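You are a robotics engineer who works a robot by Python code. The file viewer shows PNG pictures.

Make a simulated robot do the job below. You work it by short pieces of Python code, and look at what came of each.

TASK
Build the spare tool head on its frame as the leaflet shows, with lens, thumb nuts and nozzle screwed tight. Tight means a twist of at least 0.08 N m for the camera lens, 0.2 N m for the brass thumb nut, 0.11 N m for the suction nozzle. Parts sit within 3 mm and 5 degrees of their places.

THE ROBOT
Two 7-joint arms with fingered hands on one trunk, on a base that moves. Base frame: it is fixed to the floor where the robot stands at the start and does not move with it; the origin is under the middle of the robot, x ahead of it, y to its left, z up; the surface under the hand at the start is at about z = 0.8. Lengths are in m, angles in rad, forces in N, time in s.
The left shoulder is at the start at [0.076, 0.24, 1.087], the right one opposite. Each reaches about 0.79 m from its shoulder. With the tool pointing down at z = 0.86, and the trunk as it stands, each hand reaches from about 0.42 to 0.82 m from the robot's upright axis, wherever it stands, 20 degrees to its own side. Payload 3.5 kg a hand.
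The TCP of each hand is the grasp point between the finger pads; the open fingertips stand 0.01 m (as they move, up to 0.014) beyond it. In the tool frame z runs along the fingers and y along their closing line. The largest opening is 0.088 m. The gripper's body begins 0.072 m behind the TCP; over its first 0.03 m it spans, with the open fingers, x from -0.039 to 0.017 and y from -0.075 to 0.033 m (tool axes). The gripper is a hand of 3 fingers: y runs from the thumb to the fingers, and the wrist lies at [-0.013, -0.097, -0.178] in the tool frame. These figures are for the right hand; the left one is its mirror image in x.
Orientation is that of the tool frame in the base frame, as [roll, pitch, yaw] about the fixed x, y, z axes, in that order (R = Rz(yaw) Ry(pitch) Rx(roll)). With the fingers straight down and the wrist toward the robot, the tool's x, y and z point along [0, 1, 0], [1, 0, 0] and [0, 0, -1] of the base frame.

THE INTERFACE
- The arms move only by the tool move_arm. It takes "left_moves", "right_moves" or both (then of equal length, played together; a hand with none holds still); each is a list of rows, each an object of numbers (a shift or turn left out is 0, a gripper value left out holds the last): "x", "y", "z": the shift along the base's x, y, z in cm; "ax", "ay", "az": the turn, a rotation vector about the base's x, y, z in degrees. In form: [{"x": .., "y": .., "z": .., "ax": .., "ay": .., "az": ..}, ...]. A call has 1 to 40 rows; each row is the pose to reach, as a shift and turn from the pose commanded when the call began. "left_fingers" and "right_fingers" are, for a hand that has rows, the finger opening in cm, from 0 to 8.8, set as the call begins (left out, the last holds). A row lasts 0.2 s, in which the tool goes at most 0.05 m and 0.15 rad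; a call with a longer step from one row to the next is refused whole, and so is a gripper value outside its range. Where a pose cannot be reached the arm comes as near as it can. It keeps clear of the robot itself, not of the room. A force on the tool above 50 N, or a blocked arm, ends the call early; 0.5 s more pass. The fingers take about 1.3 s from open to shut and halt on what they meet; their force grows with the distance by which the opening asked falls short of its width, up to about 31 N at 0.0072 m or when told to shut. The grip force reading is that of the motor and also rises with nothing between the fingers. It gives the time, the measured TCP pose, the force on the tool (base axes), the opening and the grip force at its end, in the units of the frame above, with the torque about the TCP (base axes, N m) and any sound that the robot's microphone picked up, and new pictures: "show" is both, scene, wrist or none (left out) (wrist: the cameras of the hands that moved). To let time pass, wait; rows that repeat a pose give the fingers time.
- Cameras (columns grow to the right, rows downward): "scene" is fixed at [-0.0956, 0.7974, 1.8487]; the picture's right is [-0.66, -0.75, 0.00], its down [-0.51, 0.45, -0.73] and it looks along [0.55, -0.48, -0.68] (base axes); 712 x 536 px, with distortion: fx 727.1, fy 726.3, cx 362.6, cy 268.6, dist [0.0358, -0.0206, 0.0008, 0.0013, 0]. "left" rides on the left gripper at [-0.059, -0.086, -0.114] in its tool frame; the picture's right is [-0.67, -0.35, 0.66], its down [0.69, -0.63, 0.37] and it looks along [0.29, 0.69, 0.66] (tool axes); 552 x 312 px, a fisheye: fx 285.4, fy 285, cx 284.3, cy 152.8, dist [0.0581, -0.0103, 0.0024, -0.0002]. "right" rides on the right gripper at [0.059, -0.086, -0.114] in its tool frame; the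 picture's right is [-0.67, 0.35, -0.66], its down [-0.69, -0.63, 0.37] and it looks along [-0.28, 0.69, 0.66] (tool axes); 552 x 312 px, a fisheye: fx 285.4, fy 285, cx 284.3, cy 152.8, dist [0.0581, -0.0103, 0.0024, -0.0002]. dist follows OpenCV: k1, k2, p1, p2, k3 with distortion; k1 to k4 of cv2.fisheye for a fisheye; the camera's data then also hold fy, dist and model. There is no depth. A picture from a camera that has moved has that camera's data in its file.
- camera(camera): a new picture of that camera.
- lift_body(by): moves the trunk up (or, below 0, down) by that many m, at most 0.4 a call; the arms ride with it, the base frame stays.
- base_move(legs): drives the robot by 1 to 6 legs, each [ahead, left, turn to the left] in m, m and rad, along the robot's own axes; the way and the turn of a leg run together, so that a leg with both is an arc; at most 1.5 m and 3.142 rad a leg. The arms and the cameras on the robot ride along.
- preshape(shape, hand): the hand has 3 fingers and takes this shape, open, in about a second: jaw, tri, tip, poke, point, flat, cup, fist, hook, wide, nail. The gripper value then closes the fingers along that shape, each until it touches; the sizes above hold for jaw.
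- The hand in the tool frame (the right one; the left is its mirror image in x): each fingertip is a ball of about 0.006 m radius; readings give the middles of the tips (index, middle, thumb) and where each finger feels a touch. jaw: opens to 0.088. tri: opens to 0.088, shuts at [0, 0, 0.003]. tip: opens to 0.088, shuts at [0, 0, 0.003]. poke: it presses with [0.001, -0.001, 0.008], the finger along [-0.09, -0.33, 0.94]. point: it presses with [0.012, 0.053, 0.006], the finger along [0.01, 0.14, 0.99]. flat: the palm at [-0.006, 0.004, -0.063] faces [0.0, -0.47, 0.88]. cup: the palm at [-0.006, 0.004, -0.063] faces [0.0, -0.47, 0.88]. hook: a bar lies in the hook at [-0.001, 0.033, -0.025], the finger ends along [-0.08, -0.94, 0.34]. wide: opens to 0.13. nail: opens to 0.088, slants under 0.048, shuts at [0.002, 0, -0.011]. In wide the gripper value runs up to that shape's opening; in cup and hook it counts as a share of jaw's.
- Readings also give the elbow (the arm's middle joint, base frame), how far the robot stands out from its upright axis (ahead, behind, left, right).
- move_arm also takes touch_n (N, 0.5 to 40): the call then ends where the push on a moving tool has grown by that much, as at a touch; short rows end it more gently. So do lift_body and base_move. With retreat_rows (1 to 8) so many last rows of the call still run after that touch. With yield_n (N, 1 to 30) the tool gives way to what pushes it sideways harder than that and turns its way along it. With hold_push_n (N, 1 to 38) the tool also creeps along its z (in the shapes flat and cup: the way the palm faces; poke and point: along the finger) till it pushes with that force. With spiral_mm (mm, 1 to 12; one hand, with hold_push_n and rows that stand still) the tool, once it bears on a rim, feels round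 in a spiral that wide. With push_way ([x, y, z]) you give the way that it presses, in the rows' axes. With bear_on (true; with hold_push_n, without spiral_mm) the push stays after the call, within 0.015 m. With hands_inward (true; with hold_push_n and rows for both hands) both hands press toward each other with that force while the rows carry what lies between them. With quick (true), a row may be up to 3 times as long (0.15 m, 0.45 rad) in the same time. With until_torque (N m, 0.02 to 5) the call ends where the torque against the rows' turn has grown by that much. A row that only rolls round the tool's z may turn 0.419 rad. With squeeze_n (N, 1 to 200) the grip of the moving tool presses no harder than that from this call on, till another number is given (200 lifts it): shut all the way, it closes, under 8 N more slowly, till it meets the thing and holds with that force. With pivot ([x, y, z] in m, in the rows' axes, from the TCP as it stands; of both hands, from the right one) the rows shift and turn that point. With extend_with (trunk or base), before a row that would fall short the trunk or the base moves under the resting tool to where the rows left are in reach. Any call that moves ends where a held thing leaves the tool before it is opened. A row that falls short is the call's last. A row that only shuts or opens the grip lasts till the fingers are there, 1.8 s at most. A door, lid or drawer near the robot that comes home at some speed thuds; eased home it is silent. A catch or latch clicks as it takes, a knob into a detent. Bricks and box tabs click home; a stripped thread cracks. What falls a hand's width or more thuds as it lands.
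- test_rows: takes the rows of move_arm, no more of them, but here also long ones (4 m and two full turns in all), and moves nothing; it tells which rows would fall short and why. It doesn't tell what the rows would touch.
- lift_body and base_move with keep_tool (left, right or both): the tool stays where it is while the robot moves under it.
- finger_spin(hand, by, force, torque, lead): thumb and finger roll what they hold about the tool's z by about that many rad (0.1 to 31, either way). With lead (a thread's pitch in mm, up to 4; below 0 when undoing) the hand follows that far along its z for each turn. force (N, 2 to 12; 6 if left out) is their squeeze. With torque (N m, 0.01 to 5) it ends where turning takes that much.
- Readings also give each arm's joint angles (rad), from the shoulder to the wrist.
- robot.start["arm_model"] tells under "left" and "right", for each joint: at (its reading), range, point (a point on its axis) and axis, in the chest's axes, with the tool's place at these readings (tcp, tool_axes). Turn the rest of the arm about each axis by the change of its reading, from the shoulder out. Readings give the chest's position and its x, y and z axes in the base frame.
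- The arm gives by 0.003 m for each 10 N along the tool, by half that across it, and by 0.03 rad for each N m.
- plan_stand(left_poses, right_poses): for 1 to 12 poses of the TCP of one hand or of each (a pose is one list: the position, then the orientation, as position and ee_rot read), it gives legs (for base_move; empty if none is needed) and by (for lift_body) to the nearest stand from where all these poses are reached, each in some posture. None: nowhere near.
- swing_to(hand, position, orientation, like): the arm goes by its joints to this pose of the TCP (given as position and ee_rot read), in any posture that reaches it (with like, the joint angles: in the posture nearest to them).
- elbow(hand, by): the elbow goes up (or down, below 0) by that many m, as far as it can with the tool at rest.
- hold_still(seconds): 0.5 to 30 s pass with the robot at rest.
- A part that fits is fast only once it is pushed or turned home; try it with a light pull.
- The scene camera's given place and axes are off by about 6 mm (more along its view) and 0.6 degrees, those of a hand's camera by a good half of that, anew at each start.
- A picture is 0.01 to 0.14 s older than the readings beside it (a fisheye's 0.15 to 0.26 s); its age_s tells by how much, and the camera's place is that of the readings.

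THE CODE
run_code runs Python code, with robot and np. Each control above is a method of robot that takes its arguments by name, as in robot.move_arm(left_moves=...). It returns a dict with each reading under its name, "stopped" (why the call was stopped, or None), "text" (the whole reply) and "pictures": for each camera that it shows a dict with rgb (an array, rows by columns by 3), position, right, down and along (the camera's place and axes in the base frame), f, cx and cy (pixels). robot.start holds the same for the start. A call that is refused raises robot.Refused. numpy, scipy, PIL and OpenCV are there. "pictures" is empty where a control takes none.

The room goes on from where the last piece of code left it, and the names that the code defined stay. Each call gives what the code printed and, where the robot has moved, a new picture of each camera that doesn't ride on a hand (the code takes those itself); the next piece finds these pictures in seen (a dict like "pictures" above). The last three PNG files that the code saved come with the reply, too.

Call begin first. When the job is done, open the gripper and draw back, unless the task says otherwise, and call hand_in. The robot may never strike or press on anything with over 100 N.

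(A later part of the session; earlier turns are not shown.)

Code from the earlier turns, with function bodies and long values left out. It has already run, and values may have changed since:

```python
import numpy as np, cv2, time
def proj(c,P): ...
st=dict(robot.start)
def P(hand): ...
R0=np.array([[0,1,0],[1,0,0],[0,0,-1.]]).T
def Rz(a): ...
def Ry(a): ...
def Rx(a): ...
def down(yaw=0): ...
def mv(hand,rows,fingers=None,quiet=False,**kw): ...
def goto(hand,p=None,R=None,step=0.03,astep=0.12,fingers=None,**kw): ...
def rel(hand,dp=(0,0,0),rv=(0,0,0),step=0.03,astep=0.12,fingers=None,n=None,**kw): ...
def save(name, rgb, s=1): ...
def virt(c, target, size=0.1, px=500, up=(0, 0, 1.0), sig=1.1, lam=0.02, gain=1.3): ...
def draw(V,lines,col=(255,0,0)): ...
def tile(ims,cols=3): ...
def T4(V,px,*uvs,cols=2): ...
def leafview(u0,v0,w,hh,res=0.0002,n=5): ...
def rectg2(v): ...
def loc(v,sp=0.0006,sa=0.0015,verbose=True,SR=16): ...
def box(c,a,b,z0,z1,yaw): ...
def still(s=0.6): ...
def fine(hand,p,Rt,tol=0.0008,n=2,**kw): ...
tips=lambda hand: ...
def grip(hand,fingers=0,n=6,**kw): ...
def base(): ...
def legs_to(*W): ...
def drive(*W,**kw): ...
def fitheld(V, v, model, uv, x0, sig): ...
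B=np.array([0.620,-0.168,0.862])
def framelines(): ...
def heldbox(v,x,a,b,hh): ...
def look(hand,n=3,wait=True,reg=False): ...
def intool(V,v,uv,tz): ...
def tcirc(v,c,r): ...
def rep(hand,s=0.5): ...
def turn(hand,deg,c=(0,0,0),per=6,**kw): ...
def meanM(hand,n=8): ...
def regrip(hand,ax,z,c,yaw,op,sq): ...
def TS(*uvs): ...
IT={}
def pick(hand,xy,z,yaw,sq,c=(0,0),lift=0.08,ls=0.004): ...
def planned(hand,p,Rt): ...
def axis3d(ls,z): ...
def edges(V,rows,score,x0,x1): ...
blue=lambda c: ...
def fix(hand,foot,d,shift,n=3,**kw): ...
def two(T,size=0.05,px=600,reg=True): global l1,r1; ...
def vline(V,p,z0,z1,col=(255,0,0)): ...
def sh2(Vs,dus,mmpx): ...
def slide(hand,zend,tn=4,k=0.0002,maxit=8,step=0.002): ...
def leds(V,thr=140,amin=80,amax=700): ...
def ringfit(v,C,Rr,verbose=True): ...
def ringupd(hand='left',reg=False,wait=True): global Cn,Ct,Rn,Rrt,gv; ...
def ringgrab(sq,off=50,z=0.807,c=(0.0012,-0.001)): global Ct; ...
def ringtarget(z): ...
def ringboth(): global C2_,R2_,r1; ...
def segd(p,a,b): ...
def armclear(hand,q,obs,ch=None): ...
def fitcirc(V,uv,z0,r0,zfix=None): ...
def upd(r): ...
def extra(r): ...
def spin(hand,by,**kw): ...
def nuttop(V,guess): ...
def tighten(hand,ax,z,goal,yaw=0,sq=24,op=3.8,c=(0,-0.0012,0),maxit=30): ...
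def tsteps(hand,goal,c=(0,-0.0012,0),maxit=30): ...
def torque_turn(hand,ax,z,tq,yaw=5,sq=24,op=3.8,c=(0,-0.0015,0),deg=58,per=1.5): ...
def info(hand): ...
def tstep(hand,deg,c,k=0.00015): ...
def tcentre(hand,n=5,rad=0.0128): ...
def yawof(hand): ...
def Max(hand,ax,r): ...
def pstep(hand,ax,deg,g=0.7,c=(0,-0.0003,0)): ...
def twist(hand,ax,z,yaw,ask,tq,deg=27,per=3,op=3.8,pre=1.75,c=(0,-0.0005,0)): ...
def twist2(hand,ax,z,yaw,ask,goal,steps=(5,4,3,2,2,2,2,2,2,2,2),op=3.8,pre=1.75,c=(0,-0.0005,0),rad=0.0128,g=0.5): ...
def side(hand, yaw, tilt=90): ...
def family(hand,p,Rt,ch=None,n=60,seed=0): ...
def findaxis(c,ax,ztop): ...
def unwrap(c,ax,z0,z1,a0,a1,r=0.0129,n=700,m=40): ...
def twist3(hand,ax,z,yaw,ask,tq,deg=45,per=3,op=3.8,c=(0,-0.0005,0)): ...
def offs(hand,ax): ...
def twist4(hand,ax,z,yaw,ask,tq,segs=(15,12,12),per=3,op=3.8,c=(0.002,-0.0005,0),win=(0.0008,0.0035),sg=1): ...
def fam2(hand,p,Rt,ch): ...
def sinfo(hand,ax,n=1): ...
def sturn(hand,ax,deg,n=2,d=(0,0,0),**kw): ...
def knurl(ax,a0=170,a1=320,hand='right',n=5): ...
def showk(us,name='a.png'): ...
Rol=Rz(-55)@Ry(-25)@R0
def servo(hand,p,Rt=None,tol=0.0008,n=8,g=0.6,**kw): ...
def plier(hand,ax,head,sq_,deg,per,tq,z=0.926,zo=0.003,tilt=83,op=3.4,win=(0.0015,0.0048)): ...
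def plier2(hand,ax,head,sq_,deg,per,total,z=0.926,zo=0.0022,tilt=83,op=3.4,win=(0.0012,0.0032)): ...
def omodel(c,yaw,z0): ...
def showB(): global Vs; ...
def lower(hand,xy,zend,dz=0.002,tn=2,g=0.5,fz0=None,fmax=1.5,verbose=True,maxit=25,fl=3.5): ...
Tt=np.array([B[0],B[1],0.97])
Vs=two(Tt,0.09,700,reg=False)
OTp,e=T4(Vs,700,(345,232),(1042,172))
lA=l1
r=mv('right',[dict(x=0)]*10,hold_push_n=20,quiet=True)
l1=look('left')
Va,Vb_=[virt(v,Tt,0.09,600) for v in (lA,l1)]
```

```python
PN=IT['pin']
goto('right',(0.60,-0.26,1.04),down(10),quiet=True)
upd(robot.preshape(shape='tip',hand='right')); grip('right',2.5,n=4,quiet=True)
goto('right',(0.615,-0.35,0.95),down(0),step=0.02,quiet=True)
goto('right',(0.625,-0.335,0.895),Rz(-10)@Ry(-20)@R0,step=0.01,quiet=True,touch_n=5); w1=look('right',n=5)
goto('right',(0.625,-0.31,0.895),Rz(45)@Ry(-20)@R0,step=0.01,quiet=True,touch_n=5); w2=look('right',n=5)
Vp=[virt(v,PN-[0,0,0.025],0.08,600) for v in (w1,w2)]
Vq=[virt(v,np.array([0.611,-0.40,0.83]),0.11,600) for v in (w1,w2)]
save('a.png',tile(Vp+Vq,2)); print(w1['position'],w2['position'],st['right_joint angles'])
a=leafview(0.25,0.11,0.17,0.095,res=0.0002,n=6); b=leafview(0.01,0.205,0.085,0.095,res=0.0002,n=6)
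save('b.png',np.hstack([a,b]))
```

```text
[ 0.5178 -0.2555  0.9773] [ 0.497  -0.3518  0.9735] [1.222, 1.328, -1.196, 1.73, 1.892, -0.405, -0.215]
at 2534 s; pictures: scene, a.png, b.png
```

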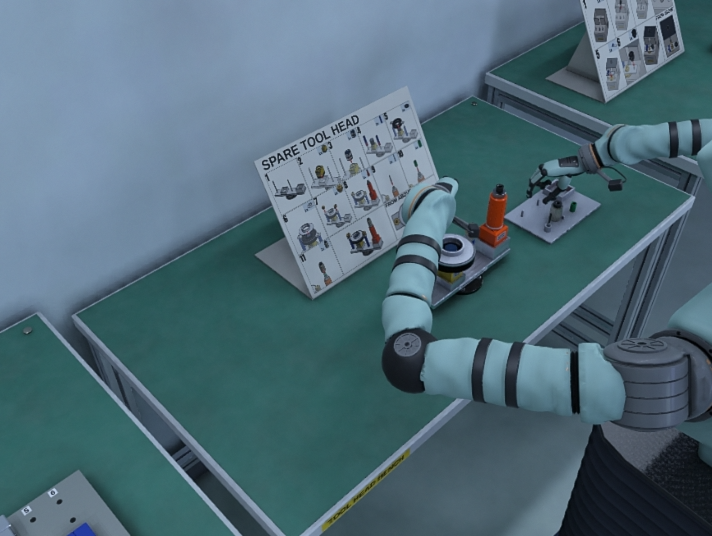

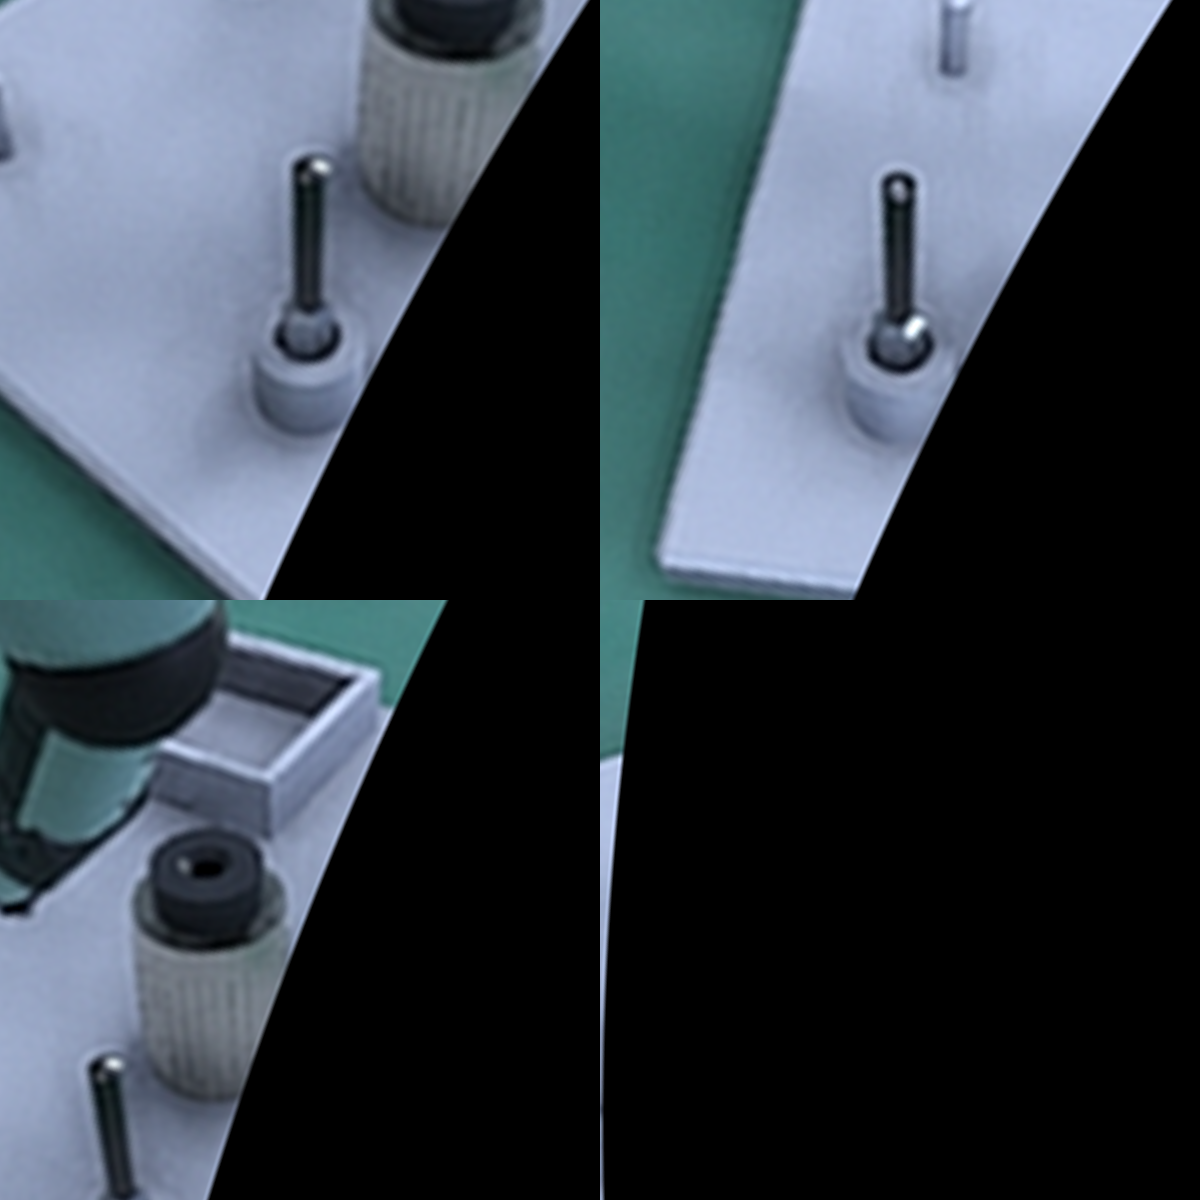

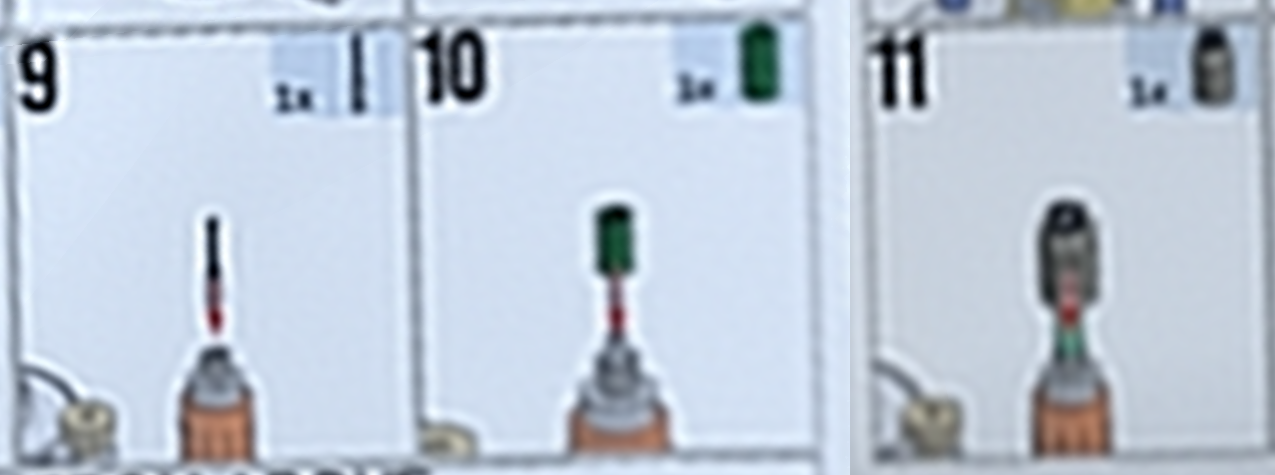

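```python
pt_,e=T4(Vp,600,(311,169),(899,186)); print(pt_,e)
print('shoulder',T4(Vp,600,(309,315),(899,322)),'holder top',T4(Vp,600,(308,336),(900,345)))
goto('right',(0.60,-0.33,0.92),down(15),astep=0.08,quiet=True); print(st['right_joint angles'])
grip('right',1.8,n=4,quiet=True)
Rp=down(15)
print(servo('right',np.r_[pt_[:2],0.872],Rp,step=0.008,touch_n=3),P('right'))
v=look('right',n=5); V=virt(v,pt_,0.06,600); tp=tips('right')
save('a.png',draw(vline(V,pt_,0.82,0.88),[tp[0],tp[2],P('right')],(0,255,0))['rgb']); print(st['right_fingertips'])
```

```text
[ 0.5959 -0.3312  0.8575] [0.6 0.6]
shoulder (array([ 0.5961, -0.3311,  0.829 ]), array([0.2, 0.2])) holder top (array([ 0.5963, -0.3312,  0.8235]), array([0.4, 0.4]))
[1.546, 1.353, -1.388, 1.89, 1.475, -1.025, 1.08]
True [ 0.5967 -0.3312  0.8716]
[[-0.0001, 0.0153, 0.0044], [-0.0073, -0.003, -0.039], [0.0001, -0.0149, 0.0018]]
at 2544 s; pictures: scene, a.png
```

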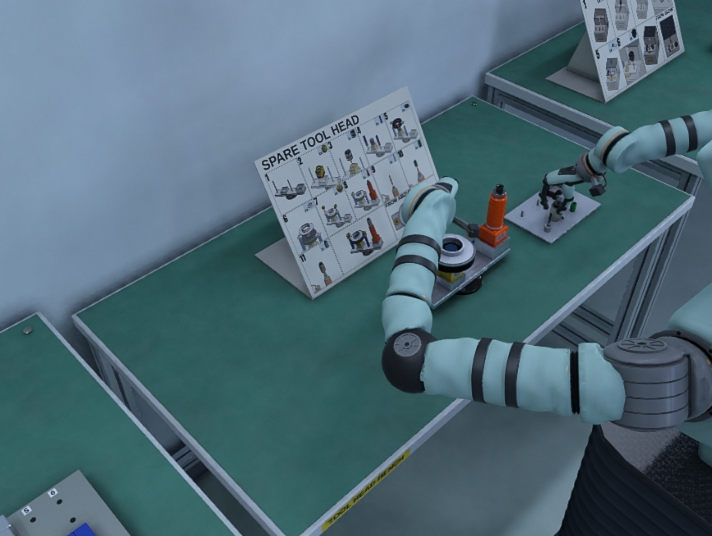

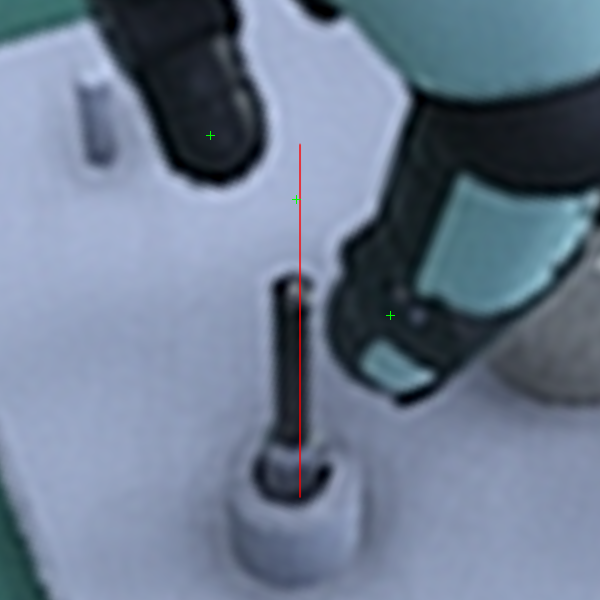

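```python
PN=np.array([0.5967,-0.3306])
print(servo('right',np.r_[PN,0.852],Rp,tol=0.0006,n=10,step=0.003,touch_n=2.5),P('right'))
v=look('right',n=3); Va=virt(v,np.r_[PN,0.848],0.06,600)
r=grip('right',0,n=8,quiet=True,squeeze_n=6); rep('right'); print(st['right_fingertips'],st.get('right_touch'))
v=look('right',n=3); Vb_=virt(v,np.r_[PN,0.848],0.06,600)
save('a.png',tile([vline(V,PN,0.82,0.88) for V in (Va,Vb_)],2))
```

```text
True [ 0.5966 -0.3312  0.8521]
  right p=[ 0.5967 -0.3311  0.8522] yaw=15.1 tilt=[0.0002 0.0052] F=[0.5, 0.0, 0.0] Fm=[0.22, 0.28, -0.15] M=[0.0, -0.04, -0.03] w=0.0 g=6.6
[[0.0012, 0.0047, 0.0041], [-0.0071, -0.0022, -0.0492], [-0.0006, -0.0081, 0.0032]] [[0.001, 0.0014, 0.0034], None, [0.0004, -0.0031, 0.0018]]
at 2561 s; pictures: scene, a.png
```

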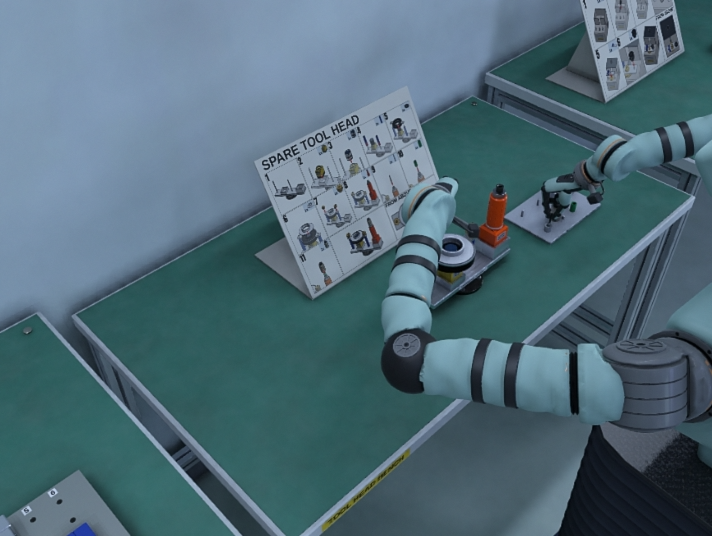

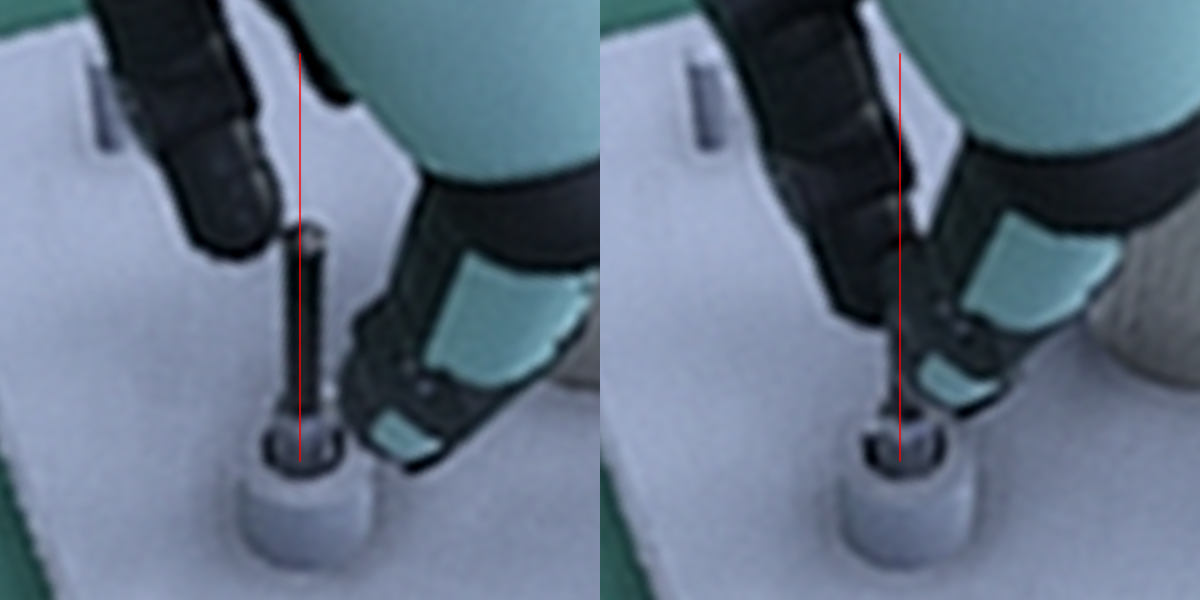

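```python
pgp=P('right').copy()
r=rel('right',(0,0,0.026),step=0.002,touch_n=3,quiet=True); print(r['stopped']); rep('right')
v=look('right',n=3); Va=virt(v,P('right')-[0,0,0.025],0.08,600)
pol3=np.array([0.655,-0.055,1.025])
goto('left',pol3,Rol,step=0.015,quiet=True); l1=look('left'); print(st['left_joint angles'],l1['position'],proj(l1,np.array([[0.621,-0.168,0.99],[0.621,-0.168,1.06]])))
save('a.png',vline(Va,P('right'),0.80,0.89)['rgb'])
```

```text
None
  right p=[ 0.5965 -0.3321  0.8785] yaw=14.9 tilt=[-0.0027 -0.0038] F=[0.3, -0.2, 0.9] Fm=[-0.24, 0.07, 0.28] M=[-0.03, 0.01, 0.0] w=0.0 g=6.0
[1.389, 0.878, -0.834, 1.585, 1.681, -0.888, 0.208] [0.5296 0.0149 1.0918] [[400.1334  94.2159]
 [337.4647  27.3567]]
at 2567 s; pictures: scene, a.png
```

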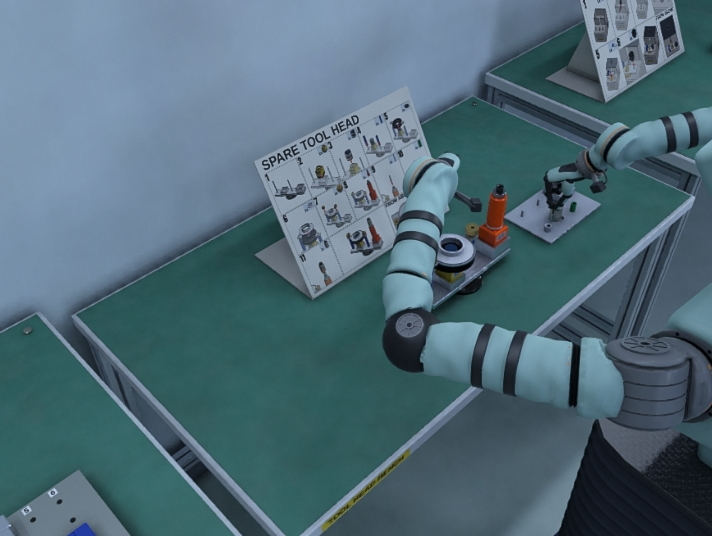

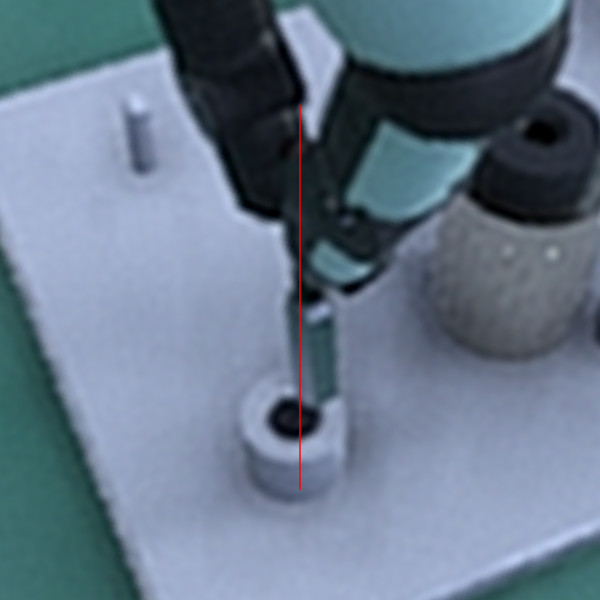

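```python
goto('right',(0.60,-0.32,0.95),Rp,step=0.012,quiet=True)
goto('right',(0.61,-0.27,1.07),down(25),step=0.02,quiet=True)
goto('right',(OTp[0],OTp[1],1.07),down(25),step=0.015,quiet=True)
servo('right',(OTp[0],OTp[1],1.052),down(25),tol=0.001,n=3,step=0.004,touch_n=2); rep('right'); print(st['right_joint angles'])
Tp=np.array([OTp[0],OTp[1],1.015])
def showP(size=0.08,T=None):
    global Vs
    Vs=two(Tp if T is None else T,size,700,reg=False); save('a.png',tile([vline(V,OTp,0.97,1.06) for V in Vs],2))
showP()
```

```text
right p=[ 0.6209 -0.1676  1.0516] yaw=25.2 tilt=[-0.0022  0.0034] F=[0.3, -0.2, 0.0] Fm=[0.51, 0.08, -0.08] M=[0.0, 0.01, -0.01] w=0.0 g=5.1
[1.934, 0.993, -1.354, 1.648, 1.836, -1.311, 1.089]
at 2579 s; pictures: scene, a.png
```

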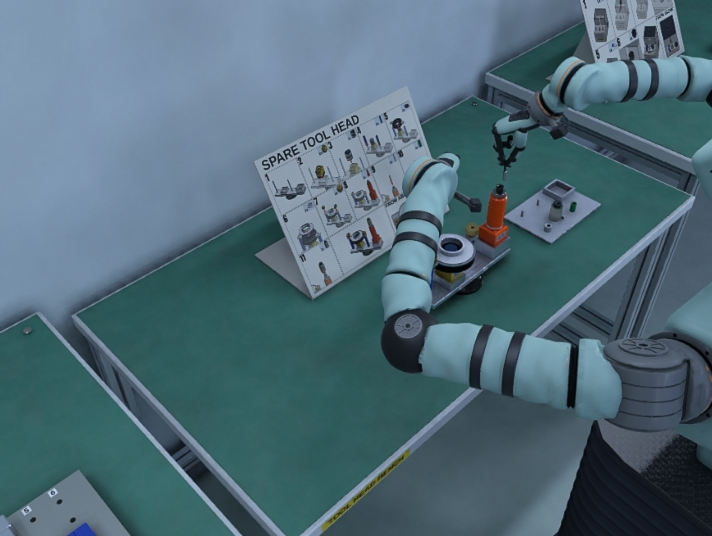

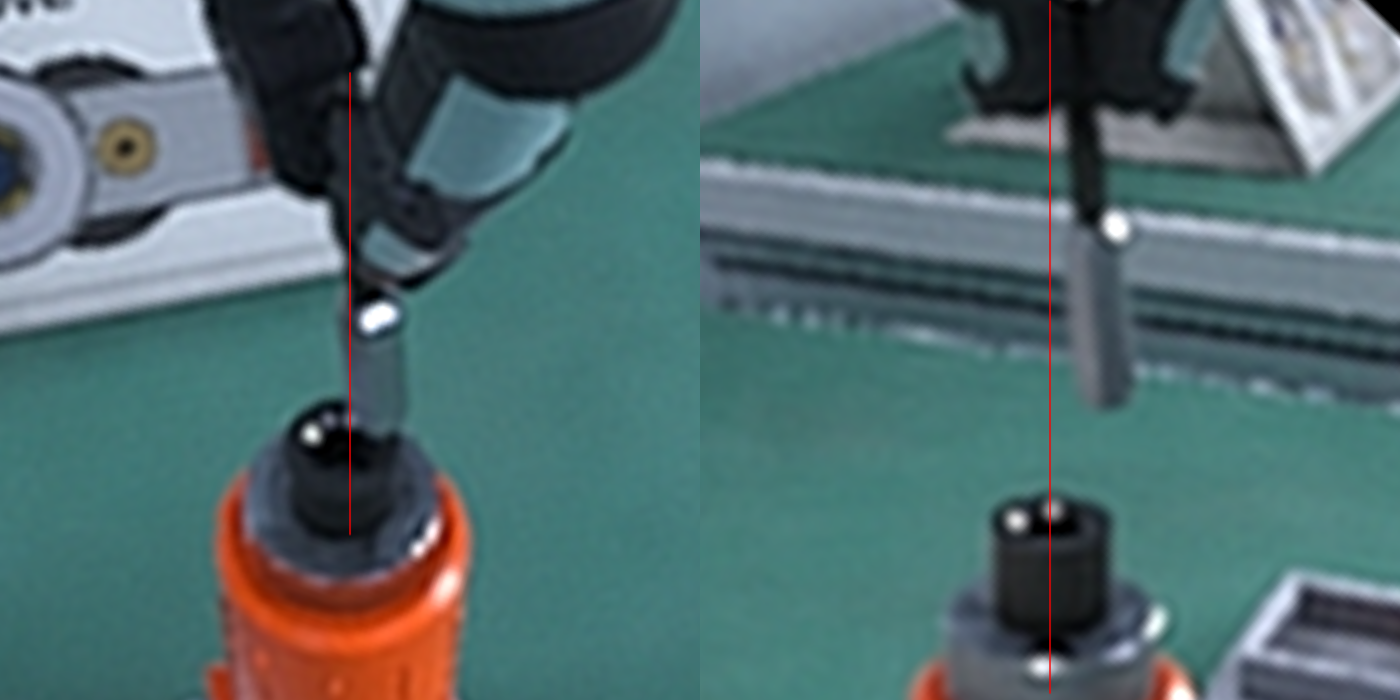

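```python
foot,e=T4(Vs,700,(379,415),(1105,400)); print(foot,e)
p_,d_=axis3d([(Vs[0],(369,315),(379,415)),(Vs[1],(385,120),(405,400))],foot[2]); print(p_,d_)
sp,e=T4(Vs,700,(341,446),(1052,520)); print(sp,e)
shift=sh2(Vs,[341-379,1052-1105],0.08/0.7); print(shift)
fix('right',p_,d_,shift+[0,0,-0.004],n=4); still(0.6); rep('right'); showP()
```

```text
[ 0.6155 -0.1703  1.009 ] [0.2 0.2]
[ 0.6154 -0.1702  1.009 ] [0.0536 0.063  0.9966]
[ 0.6207 -0.1667  0.9942] [0.3 0.3]
[0.005  0.0036 0.    ]
  right p=[ 0.6243 -0.1672  1.0499] yaw=25.0 tilt=[0.0536 0.0682] F=[-0.7, 0.1, -0.5] Fm=[0.07, -0.35, -0.06] M=[-0.02, 0.01, 0.01] w=0.0 g=5.8
at 2582 s; pictures: scene, a.png
```

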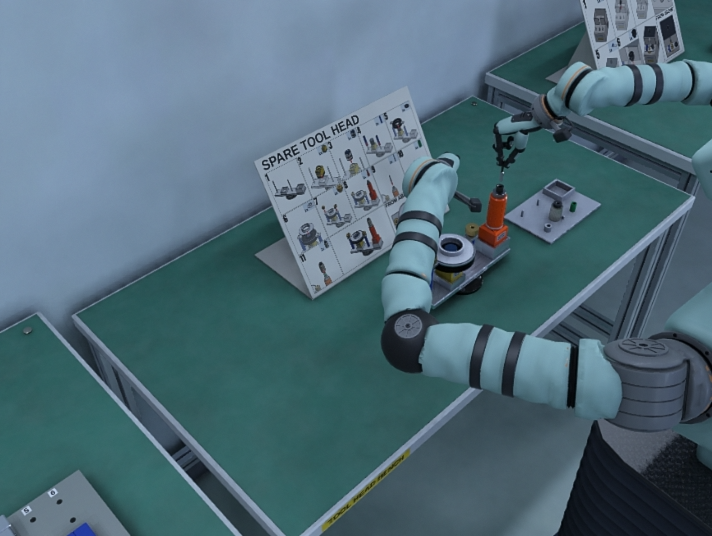

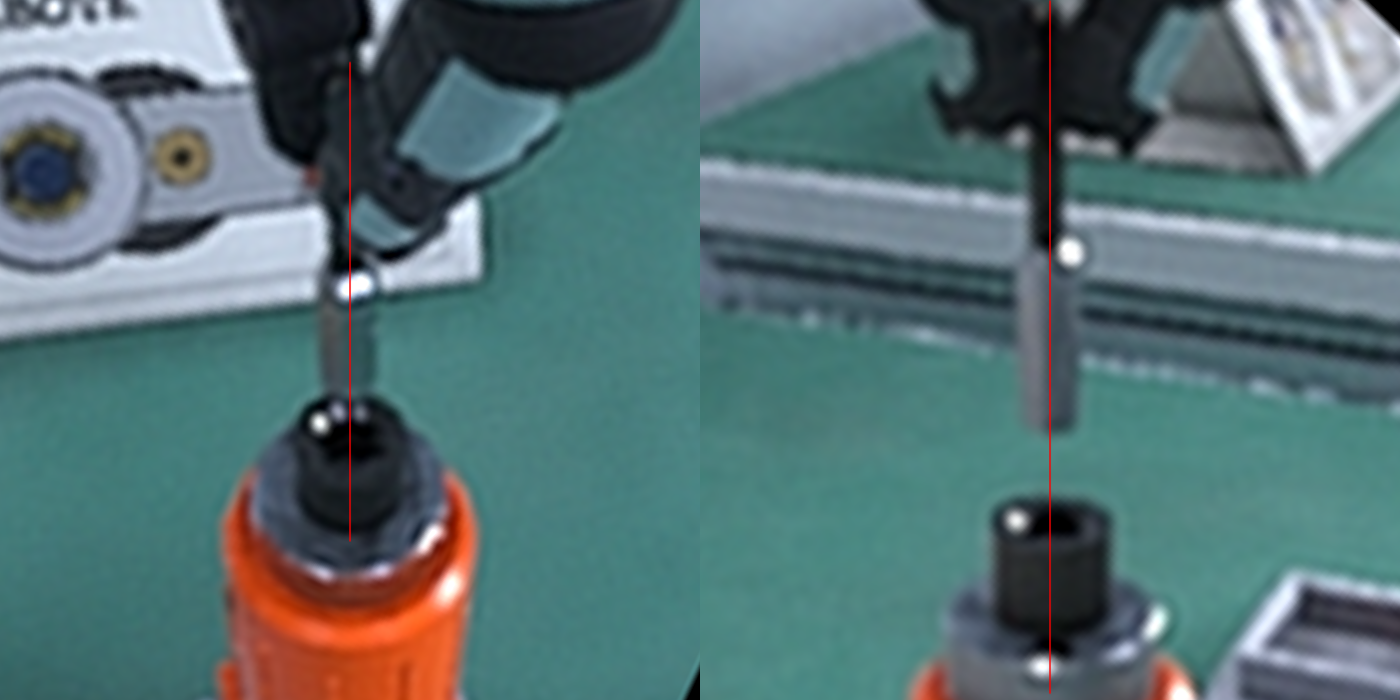

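```python
xyP=np.array([0.6242,-0.1673])
print(lower('right',xyP,1.0405,dz=0.003,tn=1.5,fz0=0,fmax=1.2,fl=1.5))
servo('right',np.r_[xyP,1.040],None,tol=0.0006,n=5); print(P('right')); showP(0.06,np.array([OTp[0],OTp[1],1.005]))
```

```text
[ 0.623  -0.1681  1.0459] [0.25 0.28 0.05] 
    [ 0.6236 -0.1663  1.0415] [ 0.08 -0.19 -0.01] 
    [ 0.6245 -0.1669  1.0413] [0.12 0.11 0.45] 
    [ 0.6233 -0.1676  1.0404] [ 0.05  0.38 -0.08] 
end
[ 0.6246 -0.1669  1.0401]
at 2590 s; pictures: scene, a.png
```

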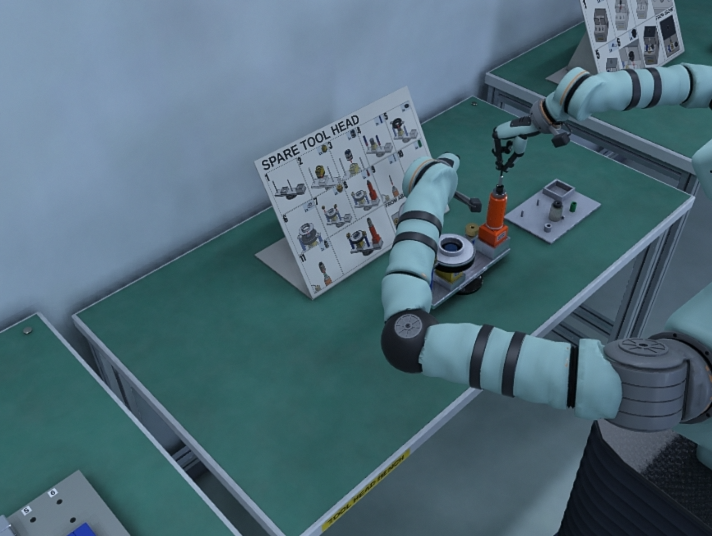

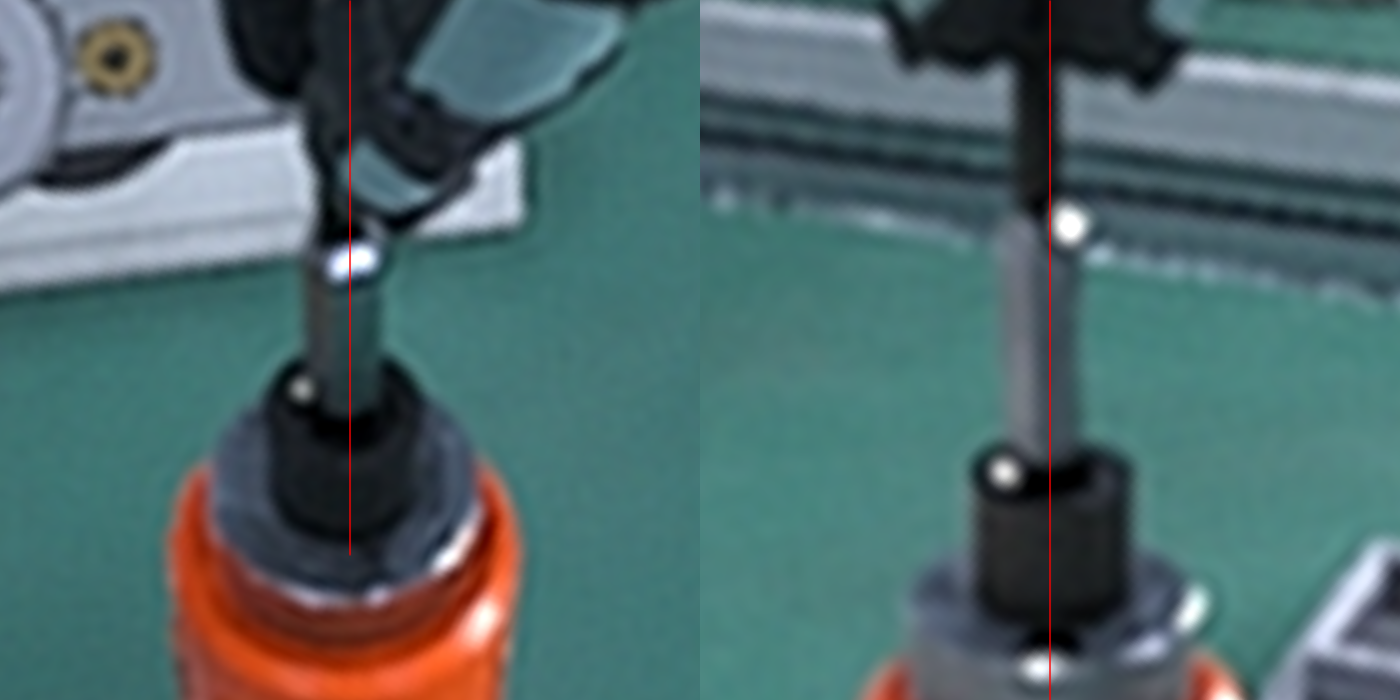

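```python
xyP=(P('right')+sh2(Vs,[-1,10],0.06/0.7))[:2]; print(xyP)
servo('right',np.r_[xyP,1.040],None,tol=0.0005,n=5); print(P('right'))
print(lower('right',xyP,1.030,dz=0.002,tn=1.5,fz0=0,fmax=1.2,fl=1.5))
showP(0.06,np.array([OTp[0],OTp[1],1.005]))
```

```text
[ 0.6235 -0.1667]
[ 0.6227 -0.1671  1.039 ]
    [ 0.6235 -0.167   1.0371] [-0.08 -0.21  0.3 ] 
    [ 0.623  -0.1655  1.035 ] [ 0.08 -0.22 -0.43] 
    [ 0.6243 -0.1669  1.0337] [ 0.16  0.37 -0.5 ] 
    [ 0.6248 -0.168   1.0316] [-0.06  0.11 -0.2 ] 
    [ 0.622  -0.1668  1.0299] [-0.09  0.46 -0.12] 
end
at 2604 s; pictures: scene, a.png
```

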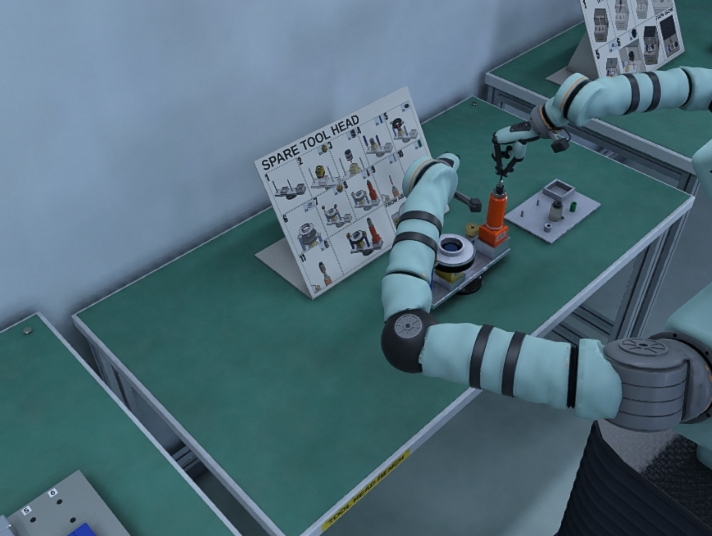

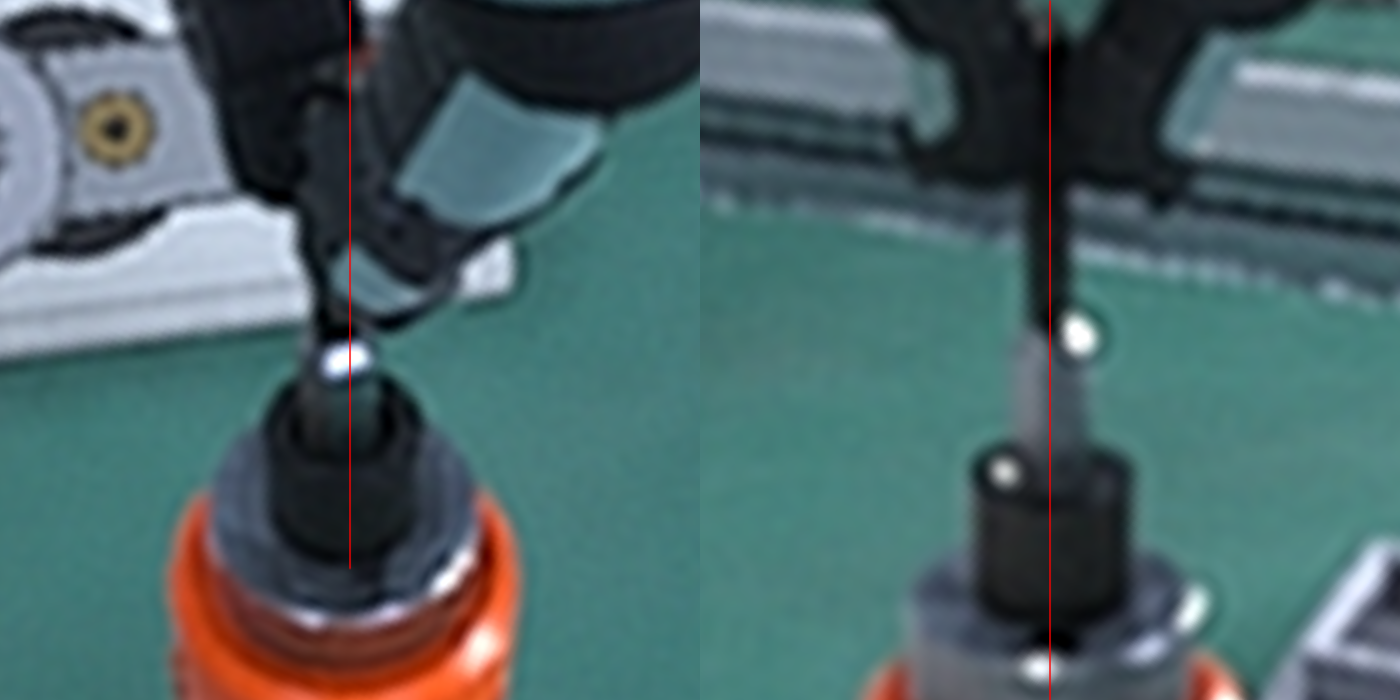

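```python
xyP=np.array([0.6226,-0.167])
print(lower('right',xyP,1.006,dz=0.0025,tn=1.5,fz0=0,fmax=1.0,fl=2.0))
showP(0.06,np.array([OTp[0],OTp[1],1.005])); print(st['right_fingertips'],st.get('right_touch'))
```

```text
[ 0.6236 -0.1655  1.0278] [-0.03  0.47  0.03] 
    [ 0.6234 -0.1673  1.0253] [-0.22  0.19  0.1 ] STOP
!!! 2608.0 heard: snap
    [ 0.6233 -0.1671  1.0251] [0.12 0.15 1.69] STOP
touch
[[0.001, 0.0042, 0.0034], [-0.0071, -0.0022, -0.0492], [0.0003, -0.0082, 0.0022]] [[0.0009, 0.001, 0.0038], None, [0.0017, -0.0029, 0.0029]]
at 2609 s; pictures: scene, a.png
```

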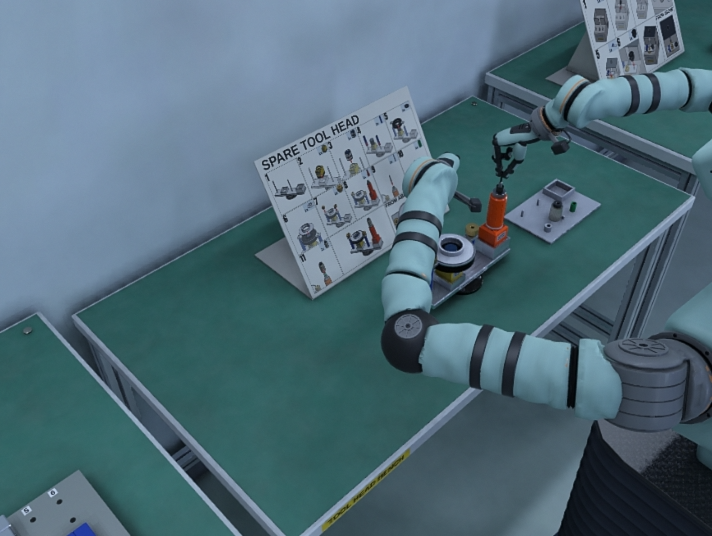

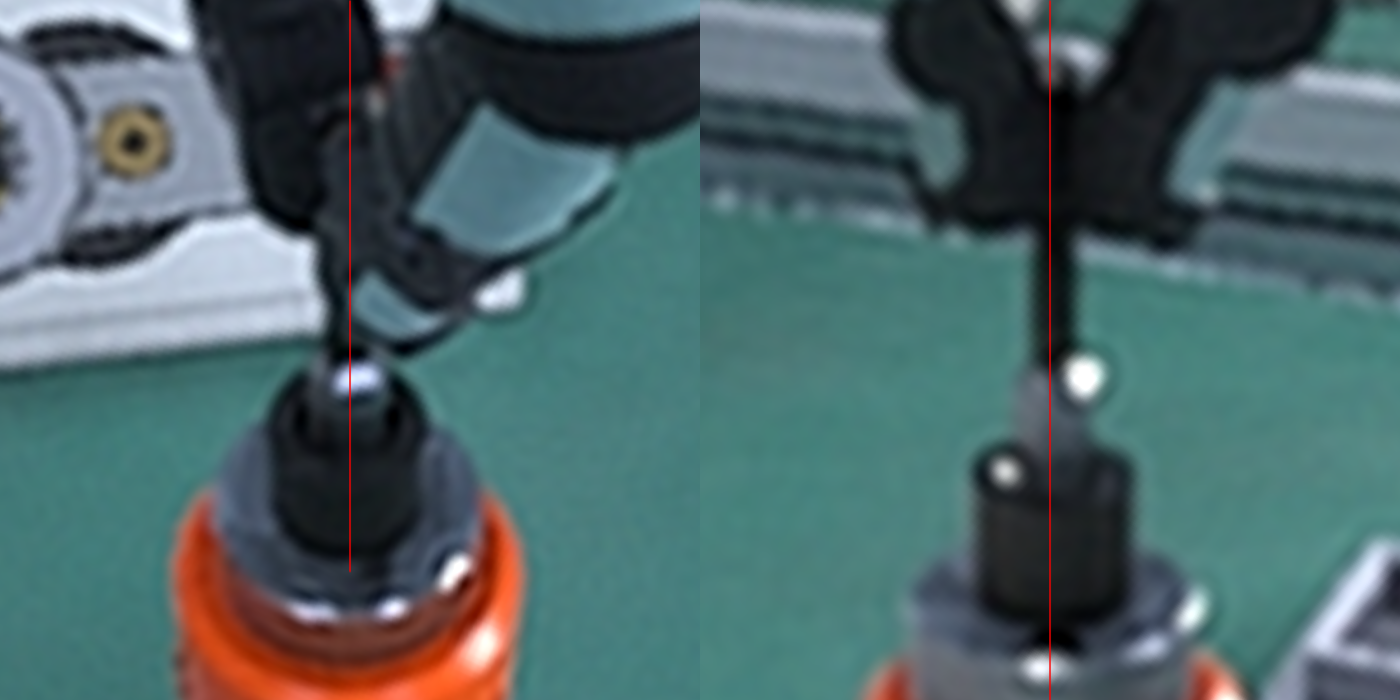

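```python
r=mv('right',[dict(x=0)]*6,hold_push_n=3,quiet=True); print(extra(r)); rep('right')
r=rel('right',(0,0,0.004),step=0.0007,touch_n=5,quiet=True); print(r['stopped']); rep('right')
showP(0.06,np.array([OTp[0],OTp[1],1.005]))
```

```text
[]
  right p=[ 0.6232 -0.167   1.0247] yaw=25.0 tilt=[0.0522 0.0687] F=[0.0, 0.8, 2.6] Fm=[0.52, 0.04, 3.18] M=[-0.01, -0.04, 0.02] w=0.0 g=6.6
None
  right p=[ 0.6228 -0.1669  1.0281] yaw=25.0 tilt=[0.0523 0.0686] F=[-0.7, 0.4, -2.6] Fm=[-0.23, 0.42, -3.09] M=[0.0, -0.01, 0.01] w=0.0 g=6.3
at 2614 s; pictures: scene, a.png
```

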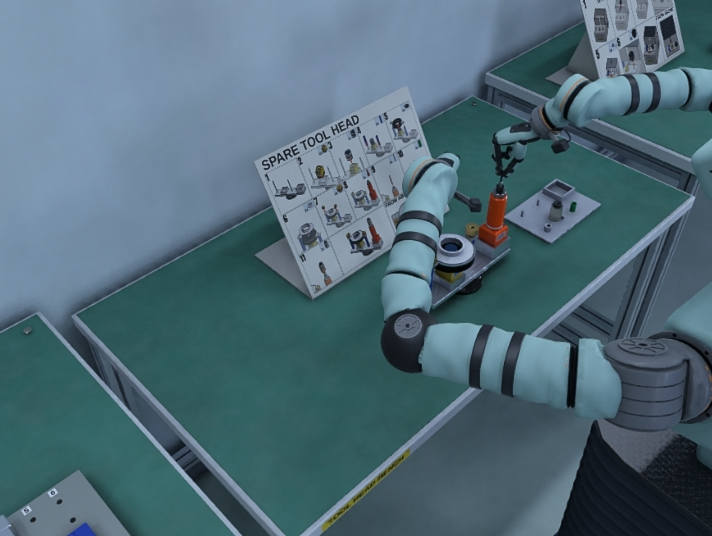

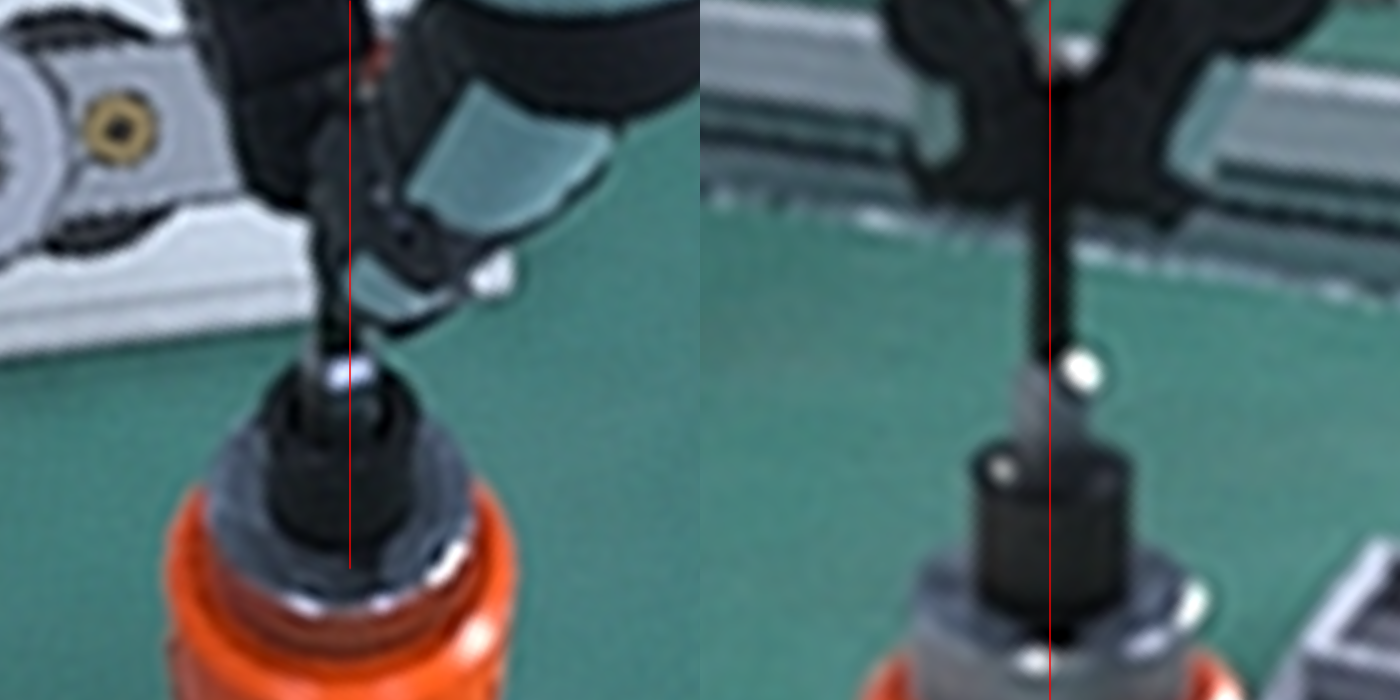

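```python
rel('right',(0,0,-0.002),n=2,quiet=True); rep('right')
grip('right',2.4,n=5,quiet=True)
rel('right',(0,0,0.035),step=0.006,quiet=True,touch_n=3)
goto('right',(0.622,-0.167,1.07),down(25),quiet=True)
showP(0.08); Vpin=Vs
GS=IT['green']
goto('right',(0.60,-0.30,1.07),down(10),quiet=True)
goto('right',(0.60,-0.42,0.95),down(0),step=0.02,quiet=True)
goto('right',(0.595,-0.445,0.885),down(-15),step=0.01,quiet=True,touch_n=4); w1=look('right',n=5)
goto('right',(0.595,-0.44,0.885),down(45),step=0.01,astep=0.1,quiet=True,touch_n=4); w2=look('right',n=5); print(st['right_joint angles'])
Vg=[virt(v,GS-[0,0,0.01],0.05,500) for v in (w1,w2)]
Vn=[virt(v,IT['noz']-[0,0,0.02],0.08,500) for v in (w1,w2)]
save('b.png',tile(Vg+Vn,2))
```

```text
right p=[ 0.6229 -0.1668  1.0276] yaw=25.0 tilt=[0.0523 0.0686] F=[-0.6, -0.3, -1.1] Fm=[-0.24, 0.21, -1.74] M=[0.02, 0.01, 0.03] w=0.0 g=6.4
[1.335, 1.477, -1.309, 1.557, 2.278, -0.874, -0.372]
at 2631 s; pictures: scene, a.png, b.png
```

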